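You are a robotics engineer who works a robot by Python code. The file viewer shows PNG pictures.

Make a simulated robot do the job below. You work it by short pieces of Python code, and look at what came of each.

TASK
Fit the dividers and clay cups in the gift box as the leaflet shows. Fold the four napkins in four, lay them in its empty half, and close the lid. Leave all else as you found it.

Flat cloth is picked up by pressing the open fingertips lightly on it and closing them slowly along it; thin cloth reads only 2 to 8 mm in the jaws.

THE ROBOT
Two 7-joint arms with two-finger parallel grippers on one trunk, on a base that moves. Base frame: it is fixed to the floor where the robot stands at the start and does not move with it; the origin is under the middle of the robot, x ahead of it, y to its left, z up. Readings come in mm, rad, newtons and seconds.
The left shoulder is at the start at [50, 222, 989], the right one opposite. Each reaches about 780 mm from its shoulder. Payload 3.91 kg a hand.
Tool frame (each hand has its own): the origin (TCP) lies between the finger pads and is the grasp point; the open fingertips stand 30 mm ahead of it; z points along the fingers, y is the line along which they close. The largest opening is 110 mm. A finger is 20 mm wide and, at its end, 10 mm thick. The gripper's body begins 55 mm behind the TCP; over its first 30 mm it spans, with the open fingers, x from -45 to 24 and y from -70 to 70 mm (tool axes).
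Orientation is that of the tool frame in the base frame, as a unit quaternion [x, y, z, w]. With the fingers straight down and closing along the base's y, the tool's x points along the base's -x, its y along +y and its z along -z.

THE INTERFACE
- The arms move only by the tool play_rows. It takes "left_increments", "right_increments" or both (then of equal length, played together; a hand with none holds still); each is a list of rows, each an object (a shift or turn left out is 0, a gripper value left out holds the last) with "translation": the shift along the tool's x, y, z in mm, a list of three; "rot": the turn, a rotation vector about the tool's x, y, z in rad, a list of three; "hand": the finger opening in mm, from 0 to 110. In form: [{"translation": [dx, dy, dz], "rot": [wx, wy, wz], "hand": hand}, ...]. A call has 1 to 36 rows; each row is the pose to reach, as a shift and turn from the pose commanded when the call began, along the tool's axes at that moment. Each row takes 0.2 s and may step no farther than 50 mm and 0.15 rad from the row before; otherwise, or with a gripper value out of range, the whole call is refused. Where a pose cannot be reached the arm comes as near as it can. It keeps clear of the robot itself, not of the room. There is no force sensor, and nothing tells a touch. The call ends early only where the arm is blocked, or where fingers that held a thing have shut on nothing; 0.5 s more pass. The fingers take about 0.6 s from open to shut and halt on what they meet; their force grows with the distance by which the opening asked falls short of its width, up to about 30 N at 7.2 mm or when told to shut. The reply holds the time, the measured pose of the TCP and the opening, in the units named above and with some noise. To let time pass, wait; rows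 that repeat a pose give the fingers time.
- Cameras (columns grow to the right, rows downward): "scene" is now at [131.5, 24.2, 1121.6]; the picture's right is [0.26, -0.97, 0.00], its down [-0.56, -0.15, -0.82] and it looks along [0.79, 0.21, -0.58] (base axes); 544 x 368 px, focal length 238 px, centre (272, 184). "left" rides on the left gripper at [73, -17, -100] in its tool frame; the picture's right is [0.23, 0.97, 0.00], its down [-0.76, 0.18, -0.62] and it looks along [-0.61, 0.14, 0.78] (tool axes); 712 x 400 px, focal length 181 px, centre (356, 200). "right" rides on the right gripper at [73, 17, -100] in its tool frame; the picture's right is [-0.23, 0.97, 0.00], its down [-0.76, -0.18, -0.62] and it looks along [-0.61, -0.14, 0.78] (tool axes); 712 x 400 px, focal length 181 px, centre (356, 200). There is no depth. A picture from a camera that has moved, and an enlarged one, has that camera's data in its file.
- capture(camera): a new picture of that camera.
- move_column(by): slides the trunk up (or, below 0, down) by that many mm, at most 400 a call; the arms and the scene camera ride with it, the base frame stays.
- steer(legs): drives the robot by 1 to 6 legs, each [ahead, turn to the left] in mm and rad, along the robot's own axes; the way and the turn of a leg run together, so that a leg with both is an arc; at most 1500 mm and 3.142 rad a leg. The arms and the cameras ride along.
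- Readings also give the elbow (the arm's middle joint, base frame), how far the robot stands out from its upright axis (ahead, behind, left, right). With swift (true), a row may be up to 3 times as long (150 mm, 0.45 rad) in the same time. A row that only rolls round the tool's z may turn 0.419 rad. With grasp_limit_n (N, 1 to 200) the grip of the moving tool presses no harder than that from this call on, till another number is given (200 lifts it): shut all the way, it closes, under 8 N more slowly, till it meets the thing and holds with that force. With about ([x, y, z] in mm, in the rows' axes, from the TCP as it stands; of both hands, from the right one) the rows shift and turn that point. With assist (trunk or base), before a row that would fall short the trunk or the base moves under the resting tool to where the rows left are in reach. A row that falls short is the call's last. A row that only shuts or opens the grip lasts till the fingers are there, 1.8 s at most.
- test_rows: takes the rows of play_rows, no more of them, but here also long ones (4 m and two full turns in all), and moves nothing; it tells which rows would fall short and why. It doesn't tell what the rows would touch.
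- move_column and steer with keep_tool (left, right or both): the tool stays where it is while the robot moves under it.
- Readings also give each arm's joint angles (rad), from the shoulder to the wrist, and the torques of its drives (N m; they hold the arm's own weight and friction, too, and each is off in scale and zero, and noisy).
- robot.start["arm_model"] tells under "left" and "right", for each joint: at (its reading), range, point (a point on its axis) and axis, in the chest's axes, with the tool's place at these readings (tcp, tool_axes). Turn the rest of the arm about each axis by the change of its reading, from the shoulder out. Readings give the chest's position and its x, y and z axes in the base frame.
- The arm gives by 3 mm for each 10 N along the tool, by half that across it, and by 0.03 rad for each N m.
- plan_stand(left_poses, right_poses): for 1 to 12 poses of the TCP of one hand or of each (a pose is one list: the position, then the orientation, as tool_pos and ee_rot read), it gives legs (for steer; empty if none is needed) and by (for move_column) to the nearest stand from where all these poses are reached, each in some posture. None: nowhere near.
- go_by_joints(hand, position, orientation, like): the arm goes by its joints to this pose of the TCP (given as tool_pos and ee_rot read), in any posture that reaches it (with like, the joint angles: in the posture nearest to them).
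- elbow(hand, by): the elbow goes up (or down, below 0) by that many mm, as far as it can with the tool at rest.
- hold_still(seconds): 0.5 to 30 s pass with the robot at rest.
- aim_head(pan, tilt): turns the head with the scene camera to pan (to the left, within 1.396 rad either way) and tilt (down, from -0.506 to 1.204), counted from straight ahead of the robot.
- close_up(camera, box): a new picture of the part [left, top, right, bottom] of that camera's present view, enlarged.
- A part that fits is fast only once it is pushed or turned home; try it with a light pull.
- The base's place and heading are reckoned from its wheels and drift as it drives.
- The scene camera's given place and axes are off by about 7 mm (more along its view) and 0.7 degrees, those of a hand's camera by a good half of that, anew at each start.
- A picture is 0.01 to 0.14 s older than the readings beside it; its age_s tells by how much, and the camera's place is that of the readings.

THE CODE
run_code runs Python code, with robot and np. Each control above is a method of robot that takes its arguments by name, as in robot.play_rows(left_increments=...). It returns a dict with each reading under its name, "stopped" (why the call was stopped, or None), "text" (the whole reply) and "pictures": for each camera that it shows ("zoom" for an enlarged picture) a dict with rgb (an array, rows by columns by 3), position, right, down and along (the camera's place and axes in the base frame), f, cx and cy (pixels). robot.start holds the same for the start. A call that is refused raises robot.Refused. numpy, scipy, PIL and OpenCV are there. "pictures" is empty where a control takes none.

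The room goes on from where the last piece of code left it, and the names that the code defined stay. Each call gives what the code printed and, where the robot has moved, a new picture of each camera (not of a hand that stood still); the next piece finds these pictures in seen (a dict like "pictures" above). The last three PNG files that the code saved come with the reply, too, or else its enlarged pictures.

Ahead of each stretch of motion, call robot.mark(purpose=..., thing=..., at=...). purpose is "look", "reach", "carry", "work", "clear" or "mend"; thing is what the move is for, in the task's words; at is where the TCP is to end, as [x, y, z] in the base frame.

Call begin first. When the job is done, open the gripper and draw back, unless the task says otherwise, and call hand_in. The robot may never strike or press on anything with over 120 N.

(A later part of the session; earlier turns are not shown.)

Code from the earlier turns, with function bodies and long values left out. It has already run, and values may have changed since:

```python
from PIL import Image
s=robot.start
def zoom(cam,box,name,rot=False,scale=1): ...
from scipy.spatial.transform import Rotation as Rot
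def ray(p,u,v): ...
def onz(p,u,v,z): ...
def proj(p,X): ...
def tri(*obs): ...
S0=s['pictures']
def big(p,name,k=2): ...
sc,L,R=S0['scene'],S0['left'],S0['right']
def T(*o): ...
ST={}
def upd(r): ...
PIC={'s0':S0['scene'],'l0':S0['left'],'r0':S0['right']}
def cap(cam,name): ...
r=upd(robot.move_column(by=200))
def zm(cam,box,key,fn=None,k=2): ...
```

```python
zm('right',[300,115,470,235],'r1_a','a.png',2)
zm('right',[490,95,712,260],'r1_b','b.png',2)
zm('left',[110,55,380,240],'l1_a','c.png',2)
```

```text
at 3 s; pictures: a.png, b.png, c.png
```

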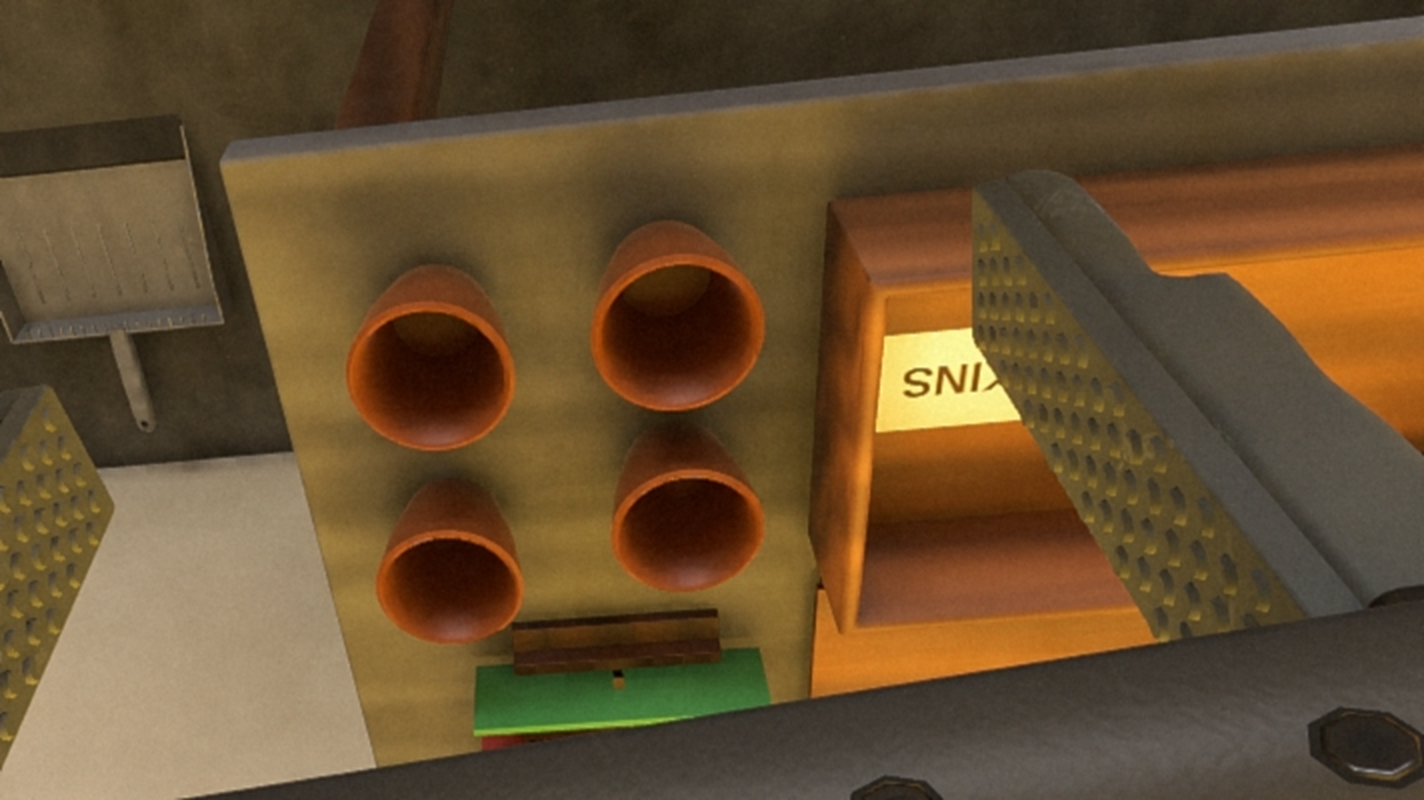

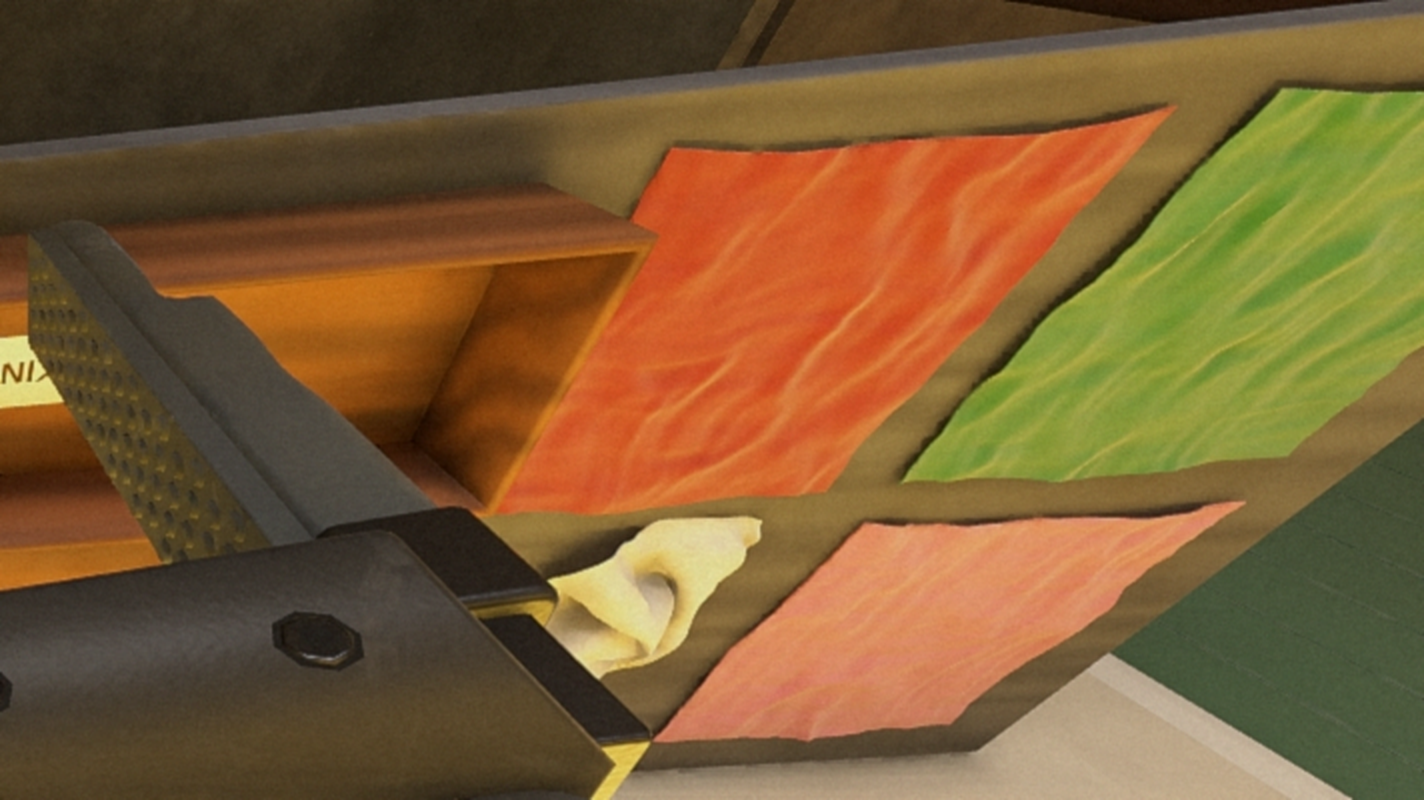

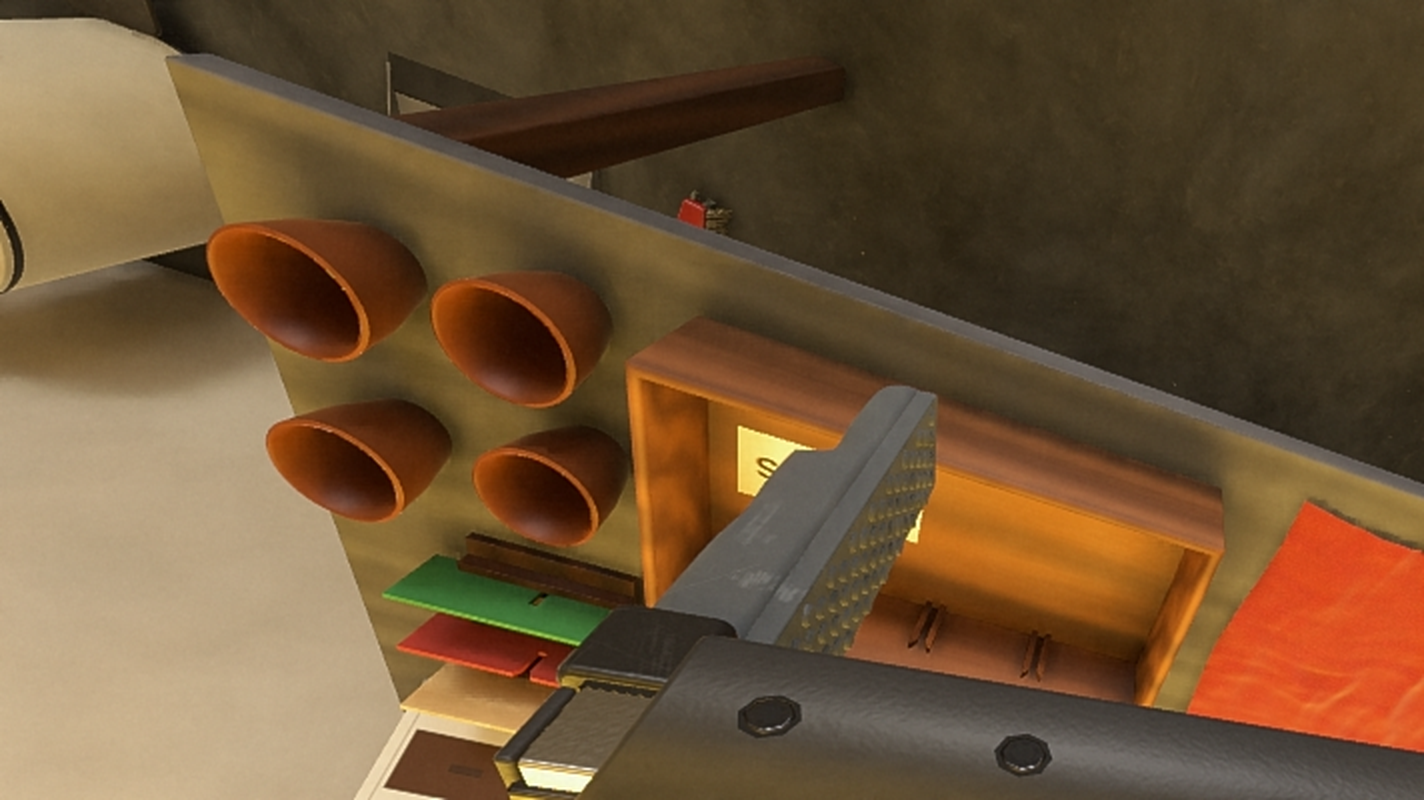

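```python
zm('scene',[35,110,235,230],'s1_nap','a.png',3)
zm('scene',[305,90,485,212],'s1_rg','b.png',3)
zm('scene',[50,70,190,168],'s1_lg','c.png',3)
```

```text
at 3 s; pictures: a.png, b.png, c.png
```

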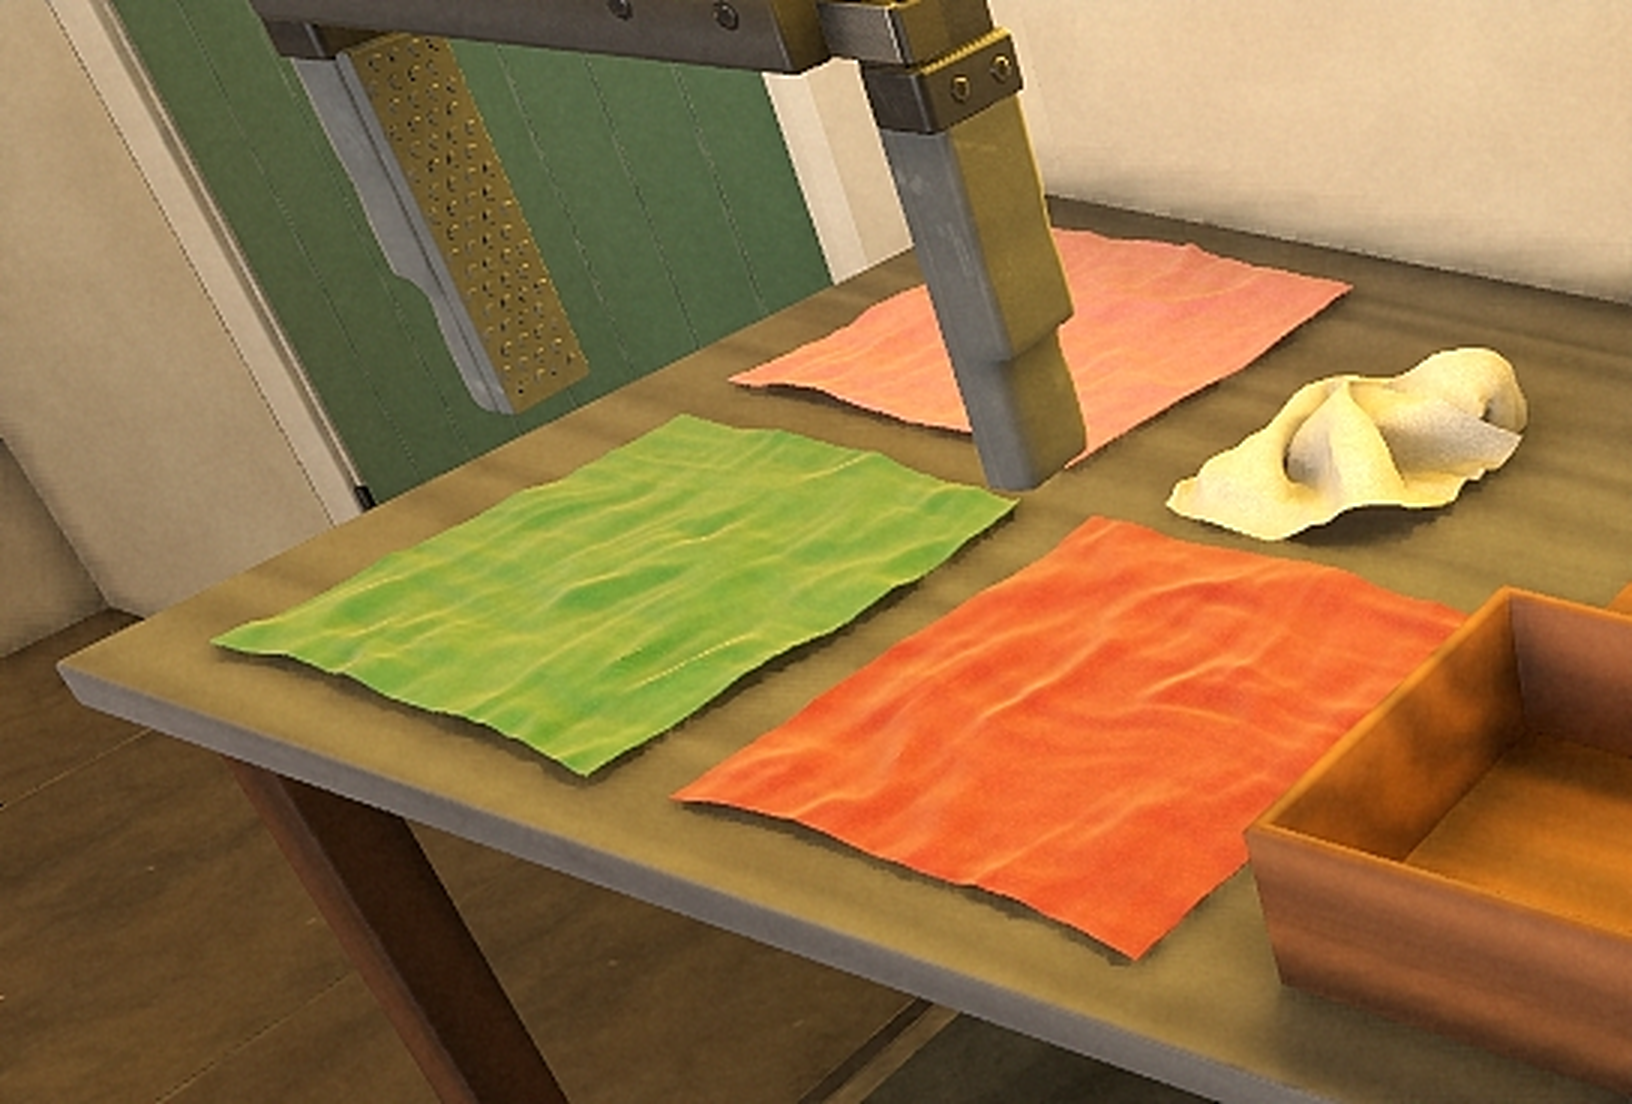

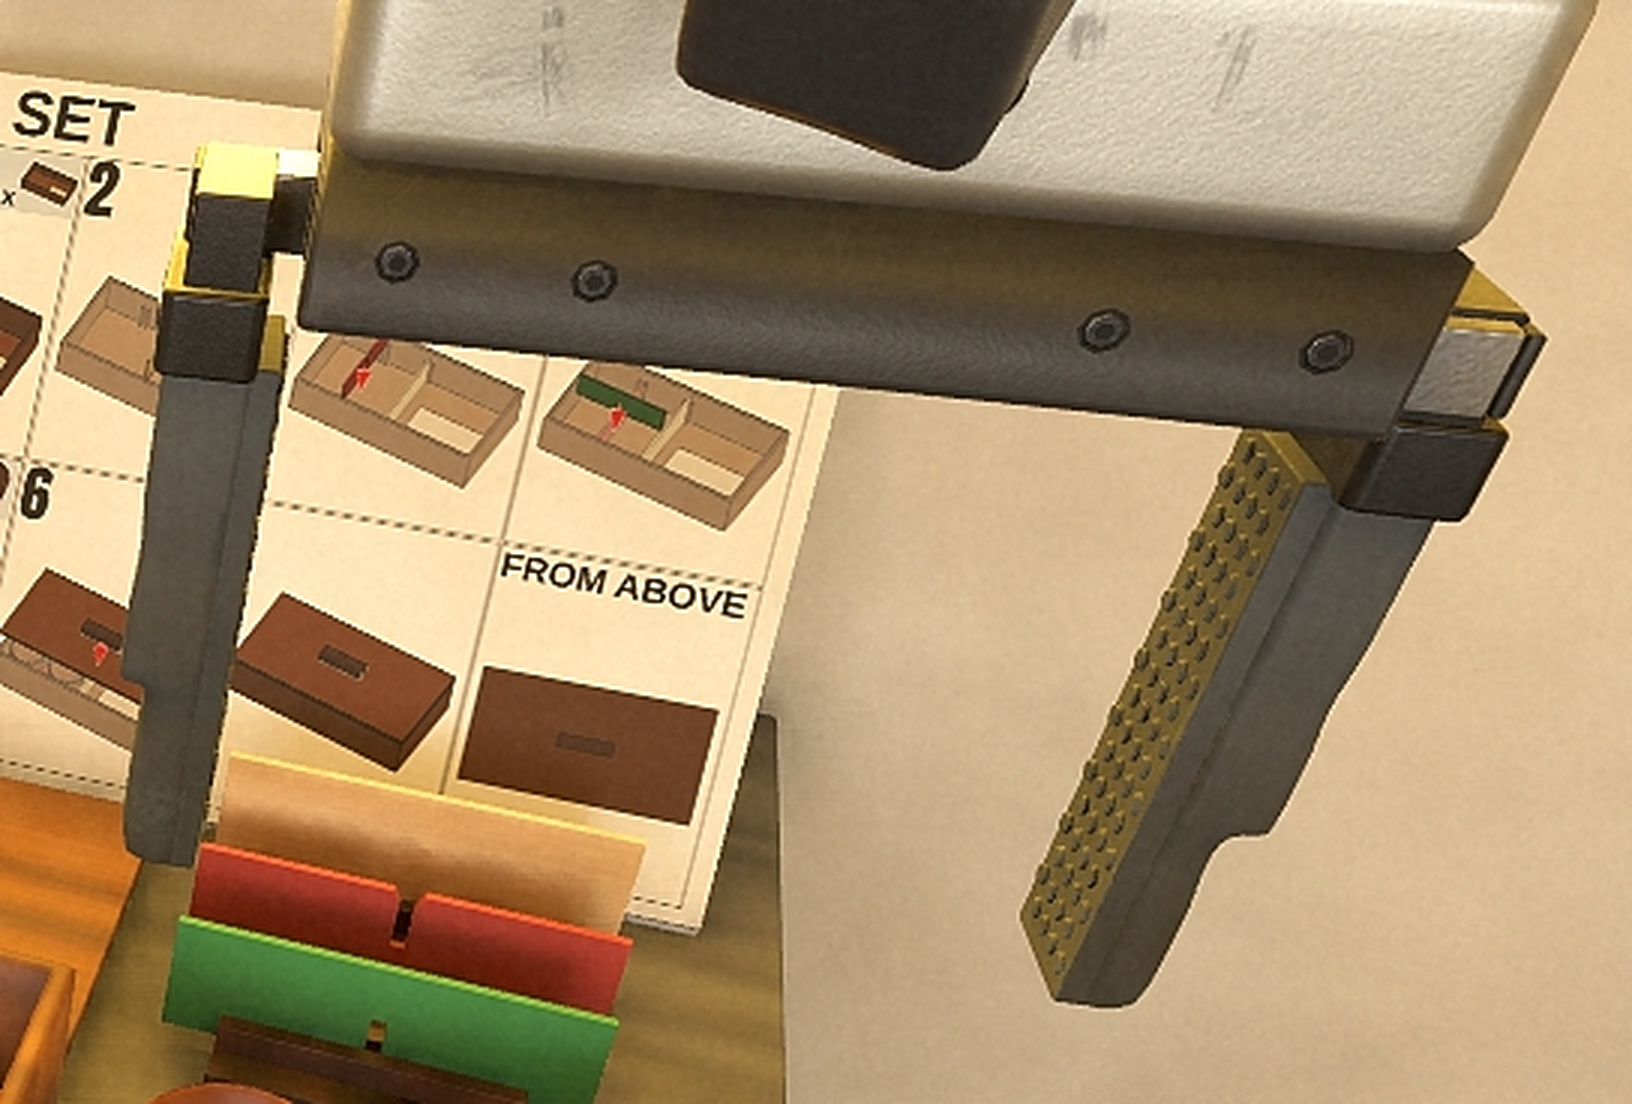

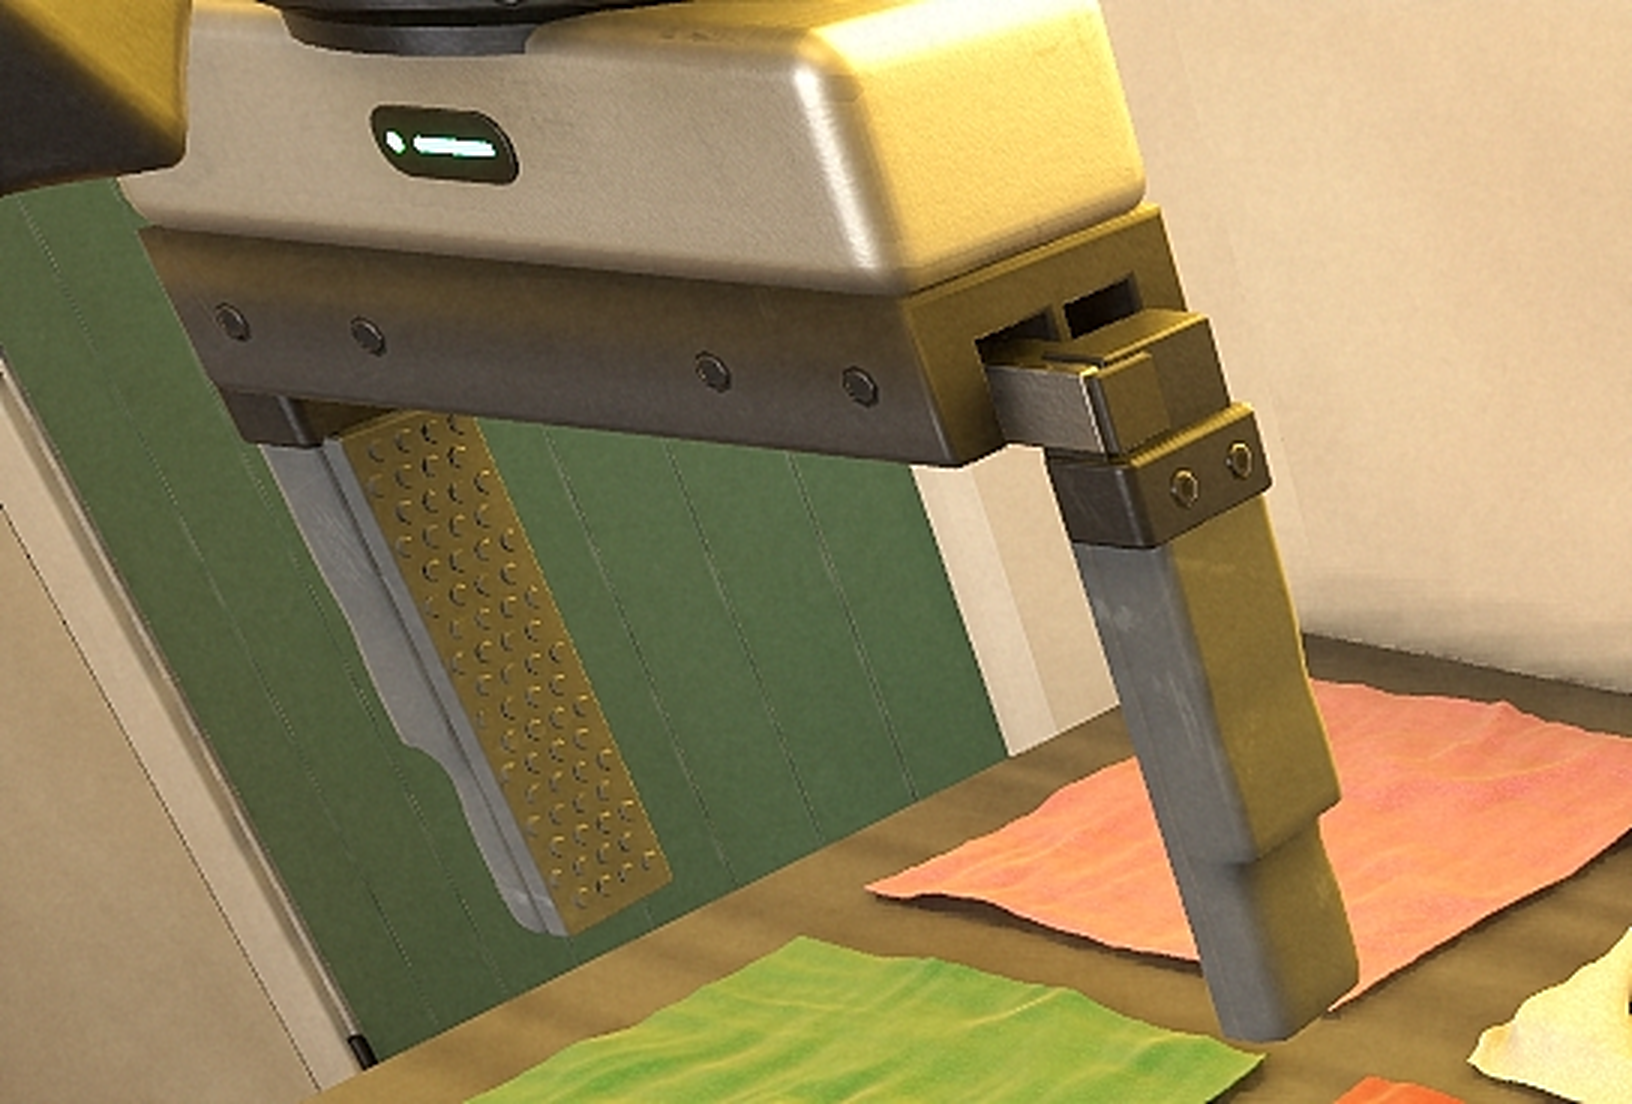

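```python
zm('right',[200,120,520,300],'r1_g','a.png',2)
zm('left',[225,120,545,300],'l1_g','b.png',2)
zm('left',[340,125,550,245],'l1_b','c.png',2)
```

```text
at 3 s; pictures: a.png, b.png, c.png
```

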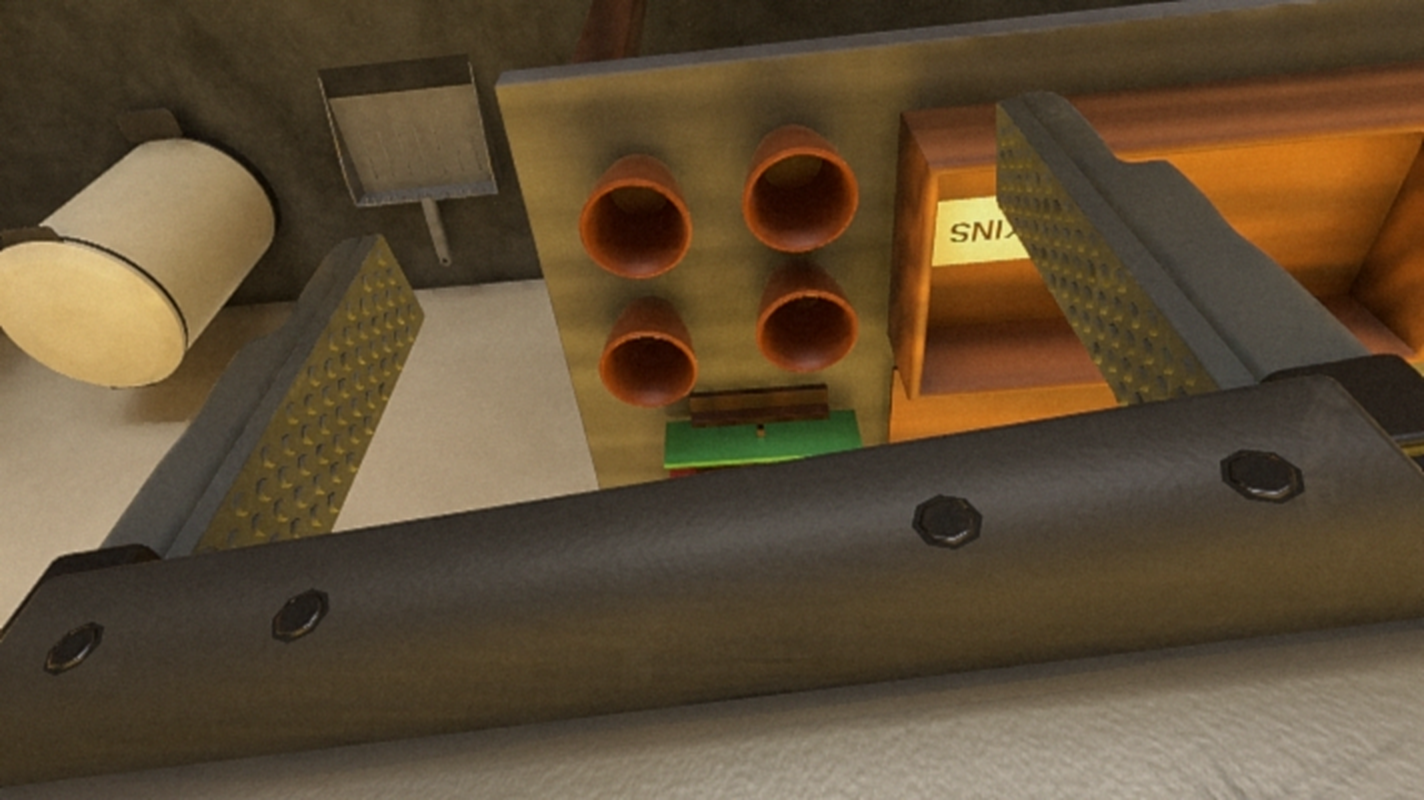

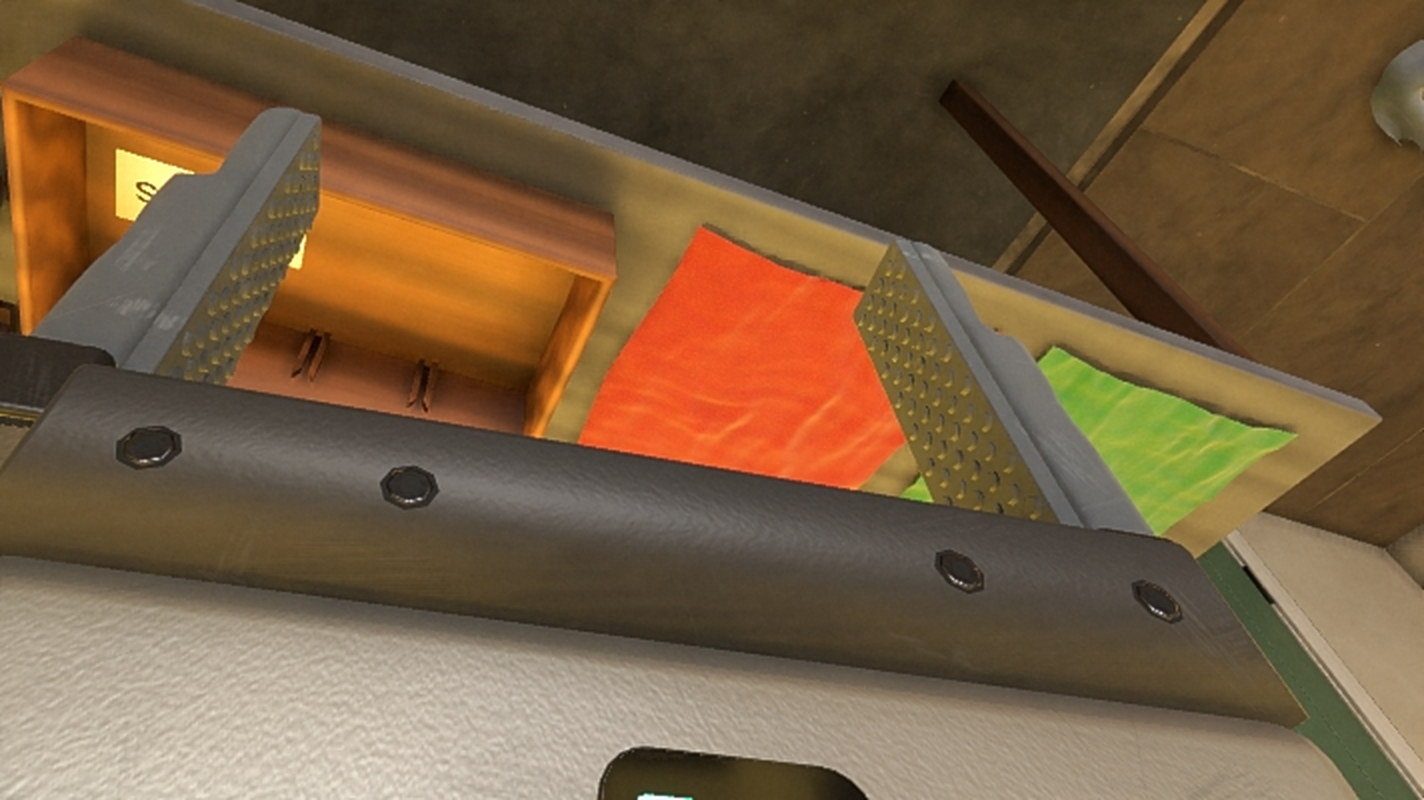

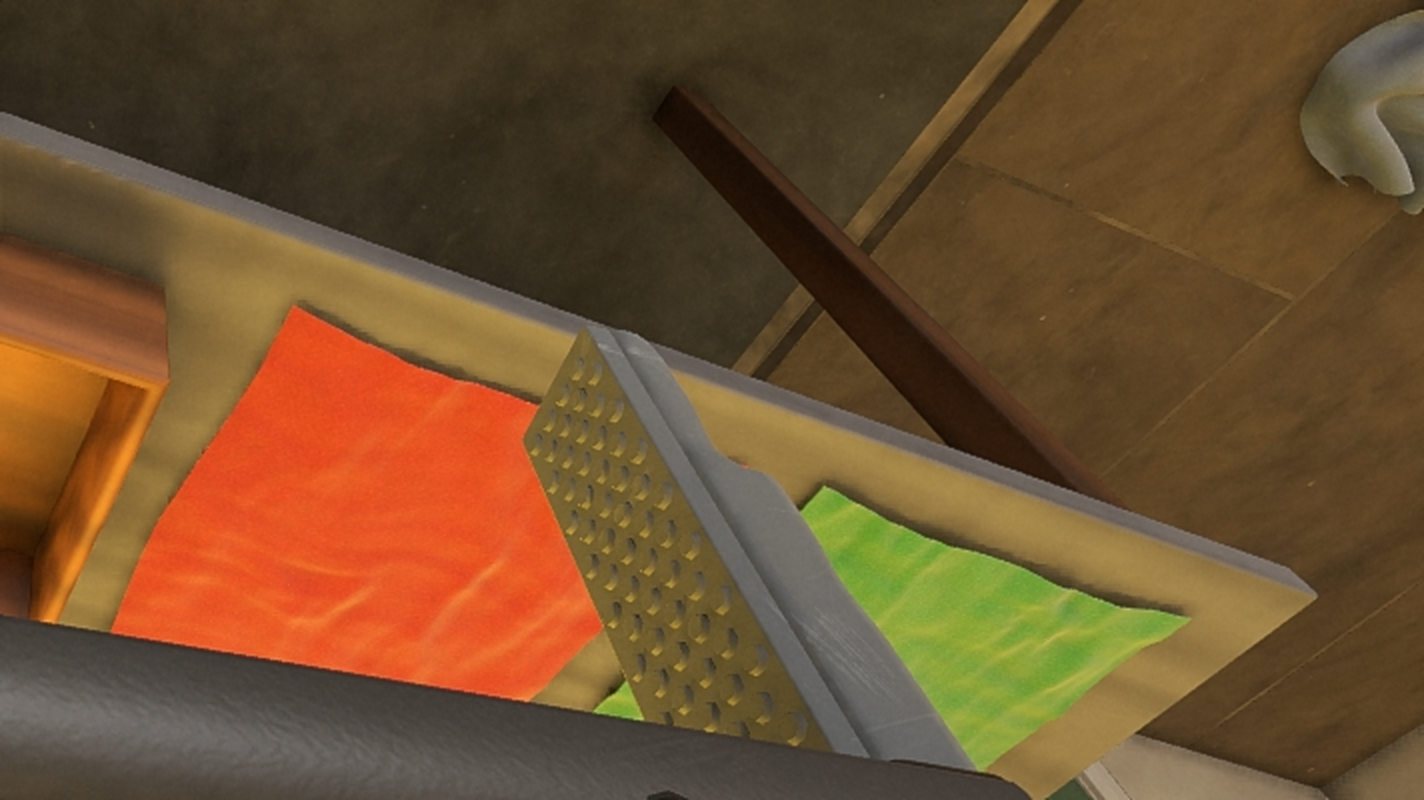

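```python
from scipy.optimize import least_squares
OBS=[]
def ob(key,k,**pts):
    for n,(u,v) in pts.items(): OBS.append((key,n,u/k,v/k))
ob('s1_rg',3,R_p2=(397,261),R_p1=(594,280),R_m1=(1104,330),R_m2=(1326,352),R_mn=(1055,997),R_mf=(1021,917),TFR=(776,716))
ob('s1_lg',3,L_p2=(232,321),L_p1=(367,336),L_m1=(712,372),L_m2=(860,386),L_pn=(568,935),L_pf=(672,880),PNL=(865,887),GFL=(800,936),GFR=(1266,1054),PNR=(1327,1011))
ob('r1_g',2,R_m2=(74,647),R_m1=(300,615),R_p1=(947,521),R_p2=(1262,475),R_mn=(382,235),R_mf=(424,317),R_pn=(997,102),R_pf=(998,202))
ob('l1_g',2,L_m2=(149,447),L_m1=(410,486),L_p1=(960,571),L_p2=(1157,601),L_mn=(321,118),L_mf=(319,208),L_pn=(895,240),L_pf=(853,317),LFL=(302,269))
ob('s1',3,TNR=(1181,908))
ob('s0',3,TNR=(1283,738),TNL=(28,406),ONR=(473,494),GNL=(92,395),PFR=(580,294),BNRb=(903,594),BNLt=(517,425),BNLb=(533,502),BFLt=(638,356),DGR=(1176,433))
ob('r0',2,TNR=(583,357),ONR=(1313,323),PFR=(1205,590),BNRb=(847,372),BNLt=(1338,394),BNLb=(1225,341))
ob('l0',2,TNL=(1180,525),ONR=(784,436),GNL=(1133,537),BNRb=(366,329),DGR=(181,498),DRR=(202,524),BNRt=(290,380))
ob('s1_box',3,LFL=(917,623),BNRb=(1265,1060),BNLb=(182,715),BNLt=(133,519),BNRt=(1282,856),BFRt=(1453,441),BFLt=(470,201),BFLi=(497,390))
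ob('s1_cups',3,BNRb=(274,866),BNRt=(292,674),BFRt=(452,287),DGR=(1045,342),DRR=(1060,256),DTR=(1076,149),DGLb=(548,343))
ob('s1_nap',3,TNL=(57,665),BNLb=(1282,983),BFLt=(1506,586),ONR=(1135,960),ONL=(670,797),OFL=(1093,516),GNR=(586,775),GNL=(211,641),GFR=(1019,500),GFL=(683,414),PNL=(727,380),PNR=(1064,468),PFR=(1353,286))
ob('r1_a',2,TNR=(221,161),BNRb=(829,202),BNRt=(872,286),BFRt=(843,633),DGR=(474,732),DGRb=(476,667),DGLb=(759,648))
ob('r1_b',2,BNLb=(545,183),BNLt=(658,236),BFLi=(412,442),ONR=(672,148),ONL=(1175,106),OFL=(827,491),GNR=(1281,89),GFR=(900,482),GFL=(1290,455),PNL=(1246,502),PNR=(863,522),PFR=(652,741),TFL=(978,750))
ob('l1_a',2,TNR=(166,58),LFL=(917,543),BNRb=(699,316),BNLb=(1222,489),BNLt=(1224,551),BNRt=(627,365),DGR=(383,596),DRR=(396,647),DTR=(400,708),DGRb=(439,554),ONR=(1306,502))
ob('l1_b',2,TNL=(1317,596),BNLb=(165,289),BNLt=(169,381),ONR=(294,305),GNR=(825,486),GNL=(1191,618))
def axes(p): return np.stack([p['right'],p['down'],p['along']],1)
def ortho(M):
    U,_,V=np.linalg.svd(M);return U@V
CAL={c:np.zeros(6) for c in('scene','left','right')}
def corr(p,cal=None):
    c=(cal or CAL)[p['cam']]
    M=ortho(axes(p)); pos=np.array(p['position'],float)+M@c[:3]; M=M@Rot.from_rotvec(c[3:]).as_matrix()
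    q=dict(p);q.update(position=pos,right=M[:,0],down=M[:,1],along=M[:,2]);return q
def toolT(st,h):
    return np.array(st[h+'_tool_pos'],float),Rot.from_quat(st[h+'_ee_rot']).as_matrix()
def toolpt(n,g):
    sg=1 if n[2]=='p' else -1
    if n[3] in '12': return np.array([g[0],sg*g[1 if n[3]=='1' else 2],g[3]])
    return np.array([g[4] if n[3]=='n' else -g[4],sg*g[5],g[6]])
names=sorted({o[1] for o in OBS if o[1][1]!='_'})
def init(n):
    oo=[(PIC[k],u,v) for k,m,u,v in OBS if m==n]
    if n in('TFL','TFR'): return onz(*oo[0],790)
    return tri(*oo)[0]
W0={n:init(n) for n in names}
onT=['TNR','TNL','TFL','TFR','BNRb','BNLb']
nap=[n for n in names if n[0] in 'OGP']
def unpack(x):
    cal={'scene':x[0:6],'left':x[6:12],'right':x[12:18]}
    return cal,x[18:25],x[25],{n:x[26+3*i:29+3*i] for i,n in enumerate(names)}
def res(x,verbose=False):
    cal,g,zt,W=unpack(x);r=[];C={}
    for k,n,u,v in OBS:
        if k not in C: C[k]=corr(PIC[k],cal)
        p=C[k]
        if n[1]=='_':
            t,M=toolT(p['st'],'left' if n[0]=='L' else 'right');X=t+M@toolpt(n,g)
        else: X=W[n]
        e=(proj(p,X)-[u,v]);sig=max(0.6,p['f']*0.0012)
        if verbose and np.abs(e).max()>2*sig: print(k,n,e)
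        r+=list(e/sig)
    for c in cal:
        sp,sr=(6,0.012) if c=='scene' else (3,0.007)
        r+=list(cal[c][:3]/sp)+list(cal[c][3:]/sr)
    r+=[(g[4]-10)/0.7,(g[5]-55)/0.5,(g[6]-30)/0.5]
    r+=[(W[n][2]-zt)/0.5 for n in onT]+[(W[n][2]-zt-3)/3 for n in nap]
    return np.array(r)
x0=np.concatenate([np.zeros(18),[24,30,52,-60,10,55,30,790]]+[W0[n] for n in names])
sol=least_squares(res,x0,loss='soft_l1',x_scale='jac')
cal,g,zt,W=unpack(sol.x);rr=res(sol.x,True);print('rms',np.sqrt(np.mean(rr**2)))
cov=np.linalg.inv(sol.jac.T@sol.jac);sd=np.sqrt(np.diag(cov))
for i,c in enumerate(('scene','left','right')): print(c,cal[c][:3],np.degrees(cal[c][3:]).round(2).tolist(),sd[6*i:6*i+3],np.degrees(sd[6*i+3:6*i+6]).round(2).tolist())
print(g,zt,sd[25])
for n in names: print(n,W[n])
```

```text
l1_g L_mf [-0.4  1.4]
s1 TNR [-0.4  1.3]
r0 PFR [-1.4  0.4]
l0 TNL [1.8 1.5]
l0 BNRb [1.5 0.2]
l0 DGR [-0.   1.4]
r1_b BNLb [-1.5 -0.2]
rms 0.7228824809531781
scene [-0.3  5.3 10. ] [-0.32, 0.73, -0.27] [0.5 0.8 0.6] [0.11, 0.06, 0.04]
left [-3.8  2.9 -9.4] [-0.04, -0.29, 0.13] [0.2 0.4 0.6] [0.11, 0.06, 0.05]
right [0.8 2.6 2.3] [-0.28, -0.02, -0.01] [0.1 0.4 0.6] [0.11, 0.04, 0.05]
[ 22.9  25.2  45.9 -63.1   9.5  55.6  30. ] 779.3707685303051 1.2145200933711535
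BFLi [761.1 367.6 783.9]
BFLt [770.4 372.5 853.5]
BFRt [722.1  41.  857.6]
BNLb [594.5 394.4 779.4]
BNLt [594.8 393.7 854.7]
BNRb [552.7  62.  779.7]
BNRt [553.7  62.6 855.4]
DGLb [793.4   7.3 784.4]
DGR [ 769.9 -143.7  836. ]
DGRb [ 770.9 -144.5  785.6]
DRR [ 819.3 -153.1  835.5]
DTR [ 869.1 -159.5  848.2]
GFL [907.1 946.1 784.6]
GFR [877.1 708.1 782.2]
GNL [660.6 985.6 784.9]
GNR [625.5 741.4 783.4]
LFL [682.2 192.6 785.3]
OFL [873.5 661.9 782.7]
ONL [624.6 698.5 781.3]
ONR [588.3 452.1 782.6]
PFR [1165.3  667.9  783.6]
PNL [952.1 955.4 782.9]
PNR [915.7 707.7 780.2]
TFL [1256.9  971.1  779.4]
TFR [1101.7 -255.8  779.4]
TNL [ 633.8 1046.   779.2]
TNR [ 480.  -176.6  779.1]
at 3 s; pictures: none, as the robot has not moved
```

```python
CAL={k:v.copy() for k,v in cal.items()};G=g.copy();ZT=zt;W1={k:v.copy() for k,v in W.items()}
robot.mark(purpose='look',thing='room between robot and table',at=[402,-37,1164])
r=upd(robot.aim_head(pan=0.258,tilt=1.2));print(r['head pan, tilt'])
p=cap('scene','s2');big(p,'a.png',3);print({k:v for k,v in p.items() if k not in('rgb','st')})
```

```text
[0.258, 1.201]
{'position': array([  96.9,   15.1, 1274.8]), 'right': array([ 0.3, -1. ,  0. ]), 'down': array([-0.9, -0.2, -0.4]), 'along': array([ 0.3,  0.1, -0.9]), 'f': 238.0, 'cx': 272.0, 'cy': 184.0, 'age_s': 0.037, 'cam': 'scene'}
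at 4 s; pictures: scene, a.png
```

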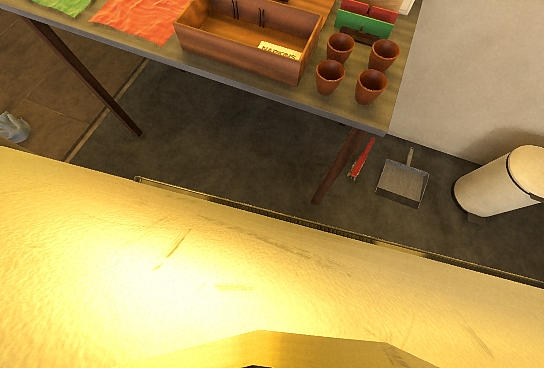

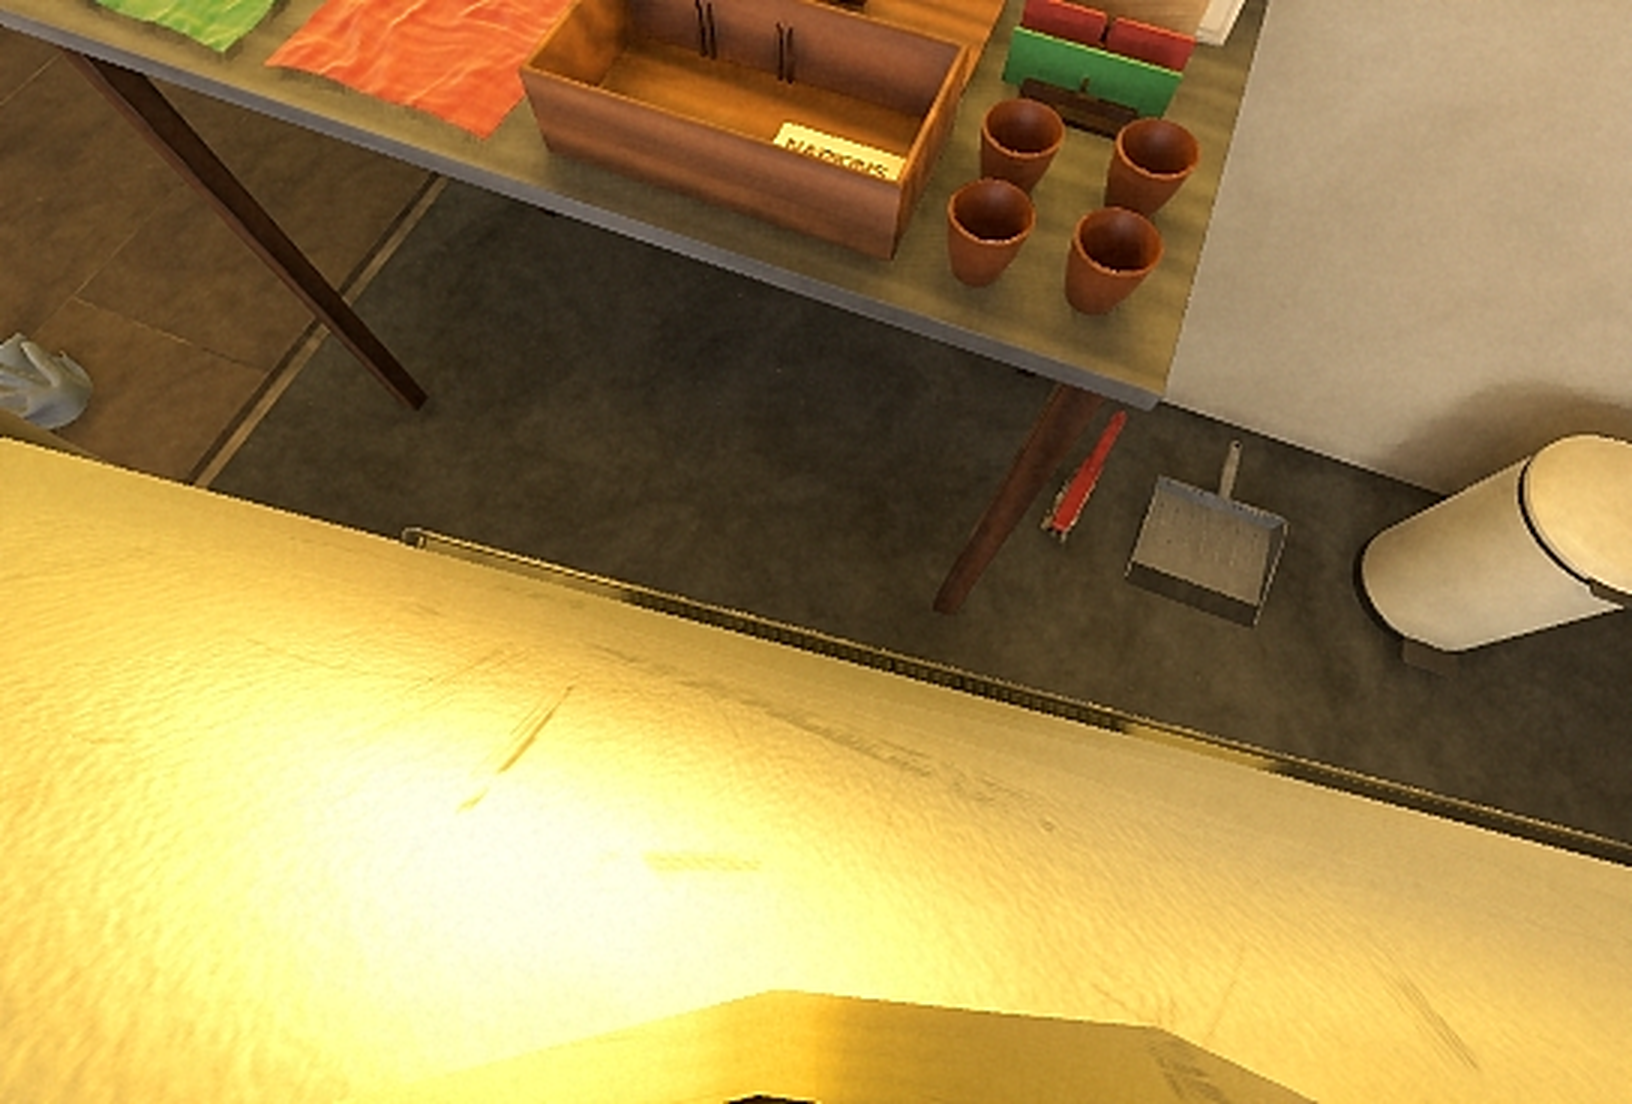

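```python
im=Image.fromarray(PIC['r0']['rgb'][0:80,240:400]).resize((1280,640),Image.LANCZOS);im.save('a.png')
zm('right',[200,0,500,110],'tmp','b.png',2)
zm('left',[200,0,500,110],'tmp','c.png',2)
p=corr(PIC['s2'])
print('leg near right foot',onz(p,945/3,608/3,0),'leg near left foot',onz(p,420/3,405/3,0))
print('brush',onz(p,1055/3,535/3,0),'rag',onz(p,50/3,400/3,0))
for uv in[(0,436),(816,650),(1632,866)]: print(ray(p,uv[0]/3,uv[1]/3)[1]*100)
```

```text
leg near right foot [ 521.7 -136.3    0. ] leg near left foot [666.4 982.9   0. ]
brush [ 720.1 -312.9    0. ] rag [ 480.9 1705.5    0. ]
[ 13.3  80.1 -58.4]
[ 22.2   4.5 -97.4]
[ 15.4 -71.7 -68. ]
at 4 s; pictures: a.png, b.png, c.png
```

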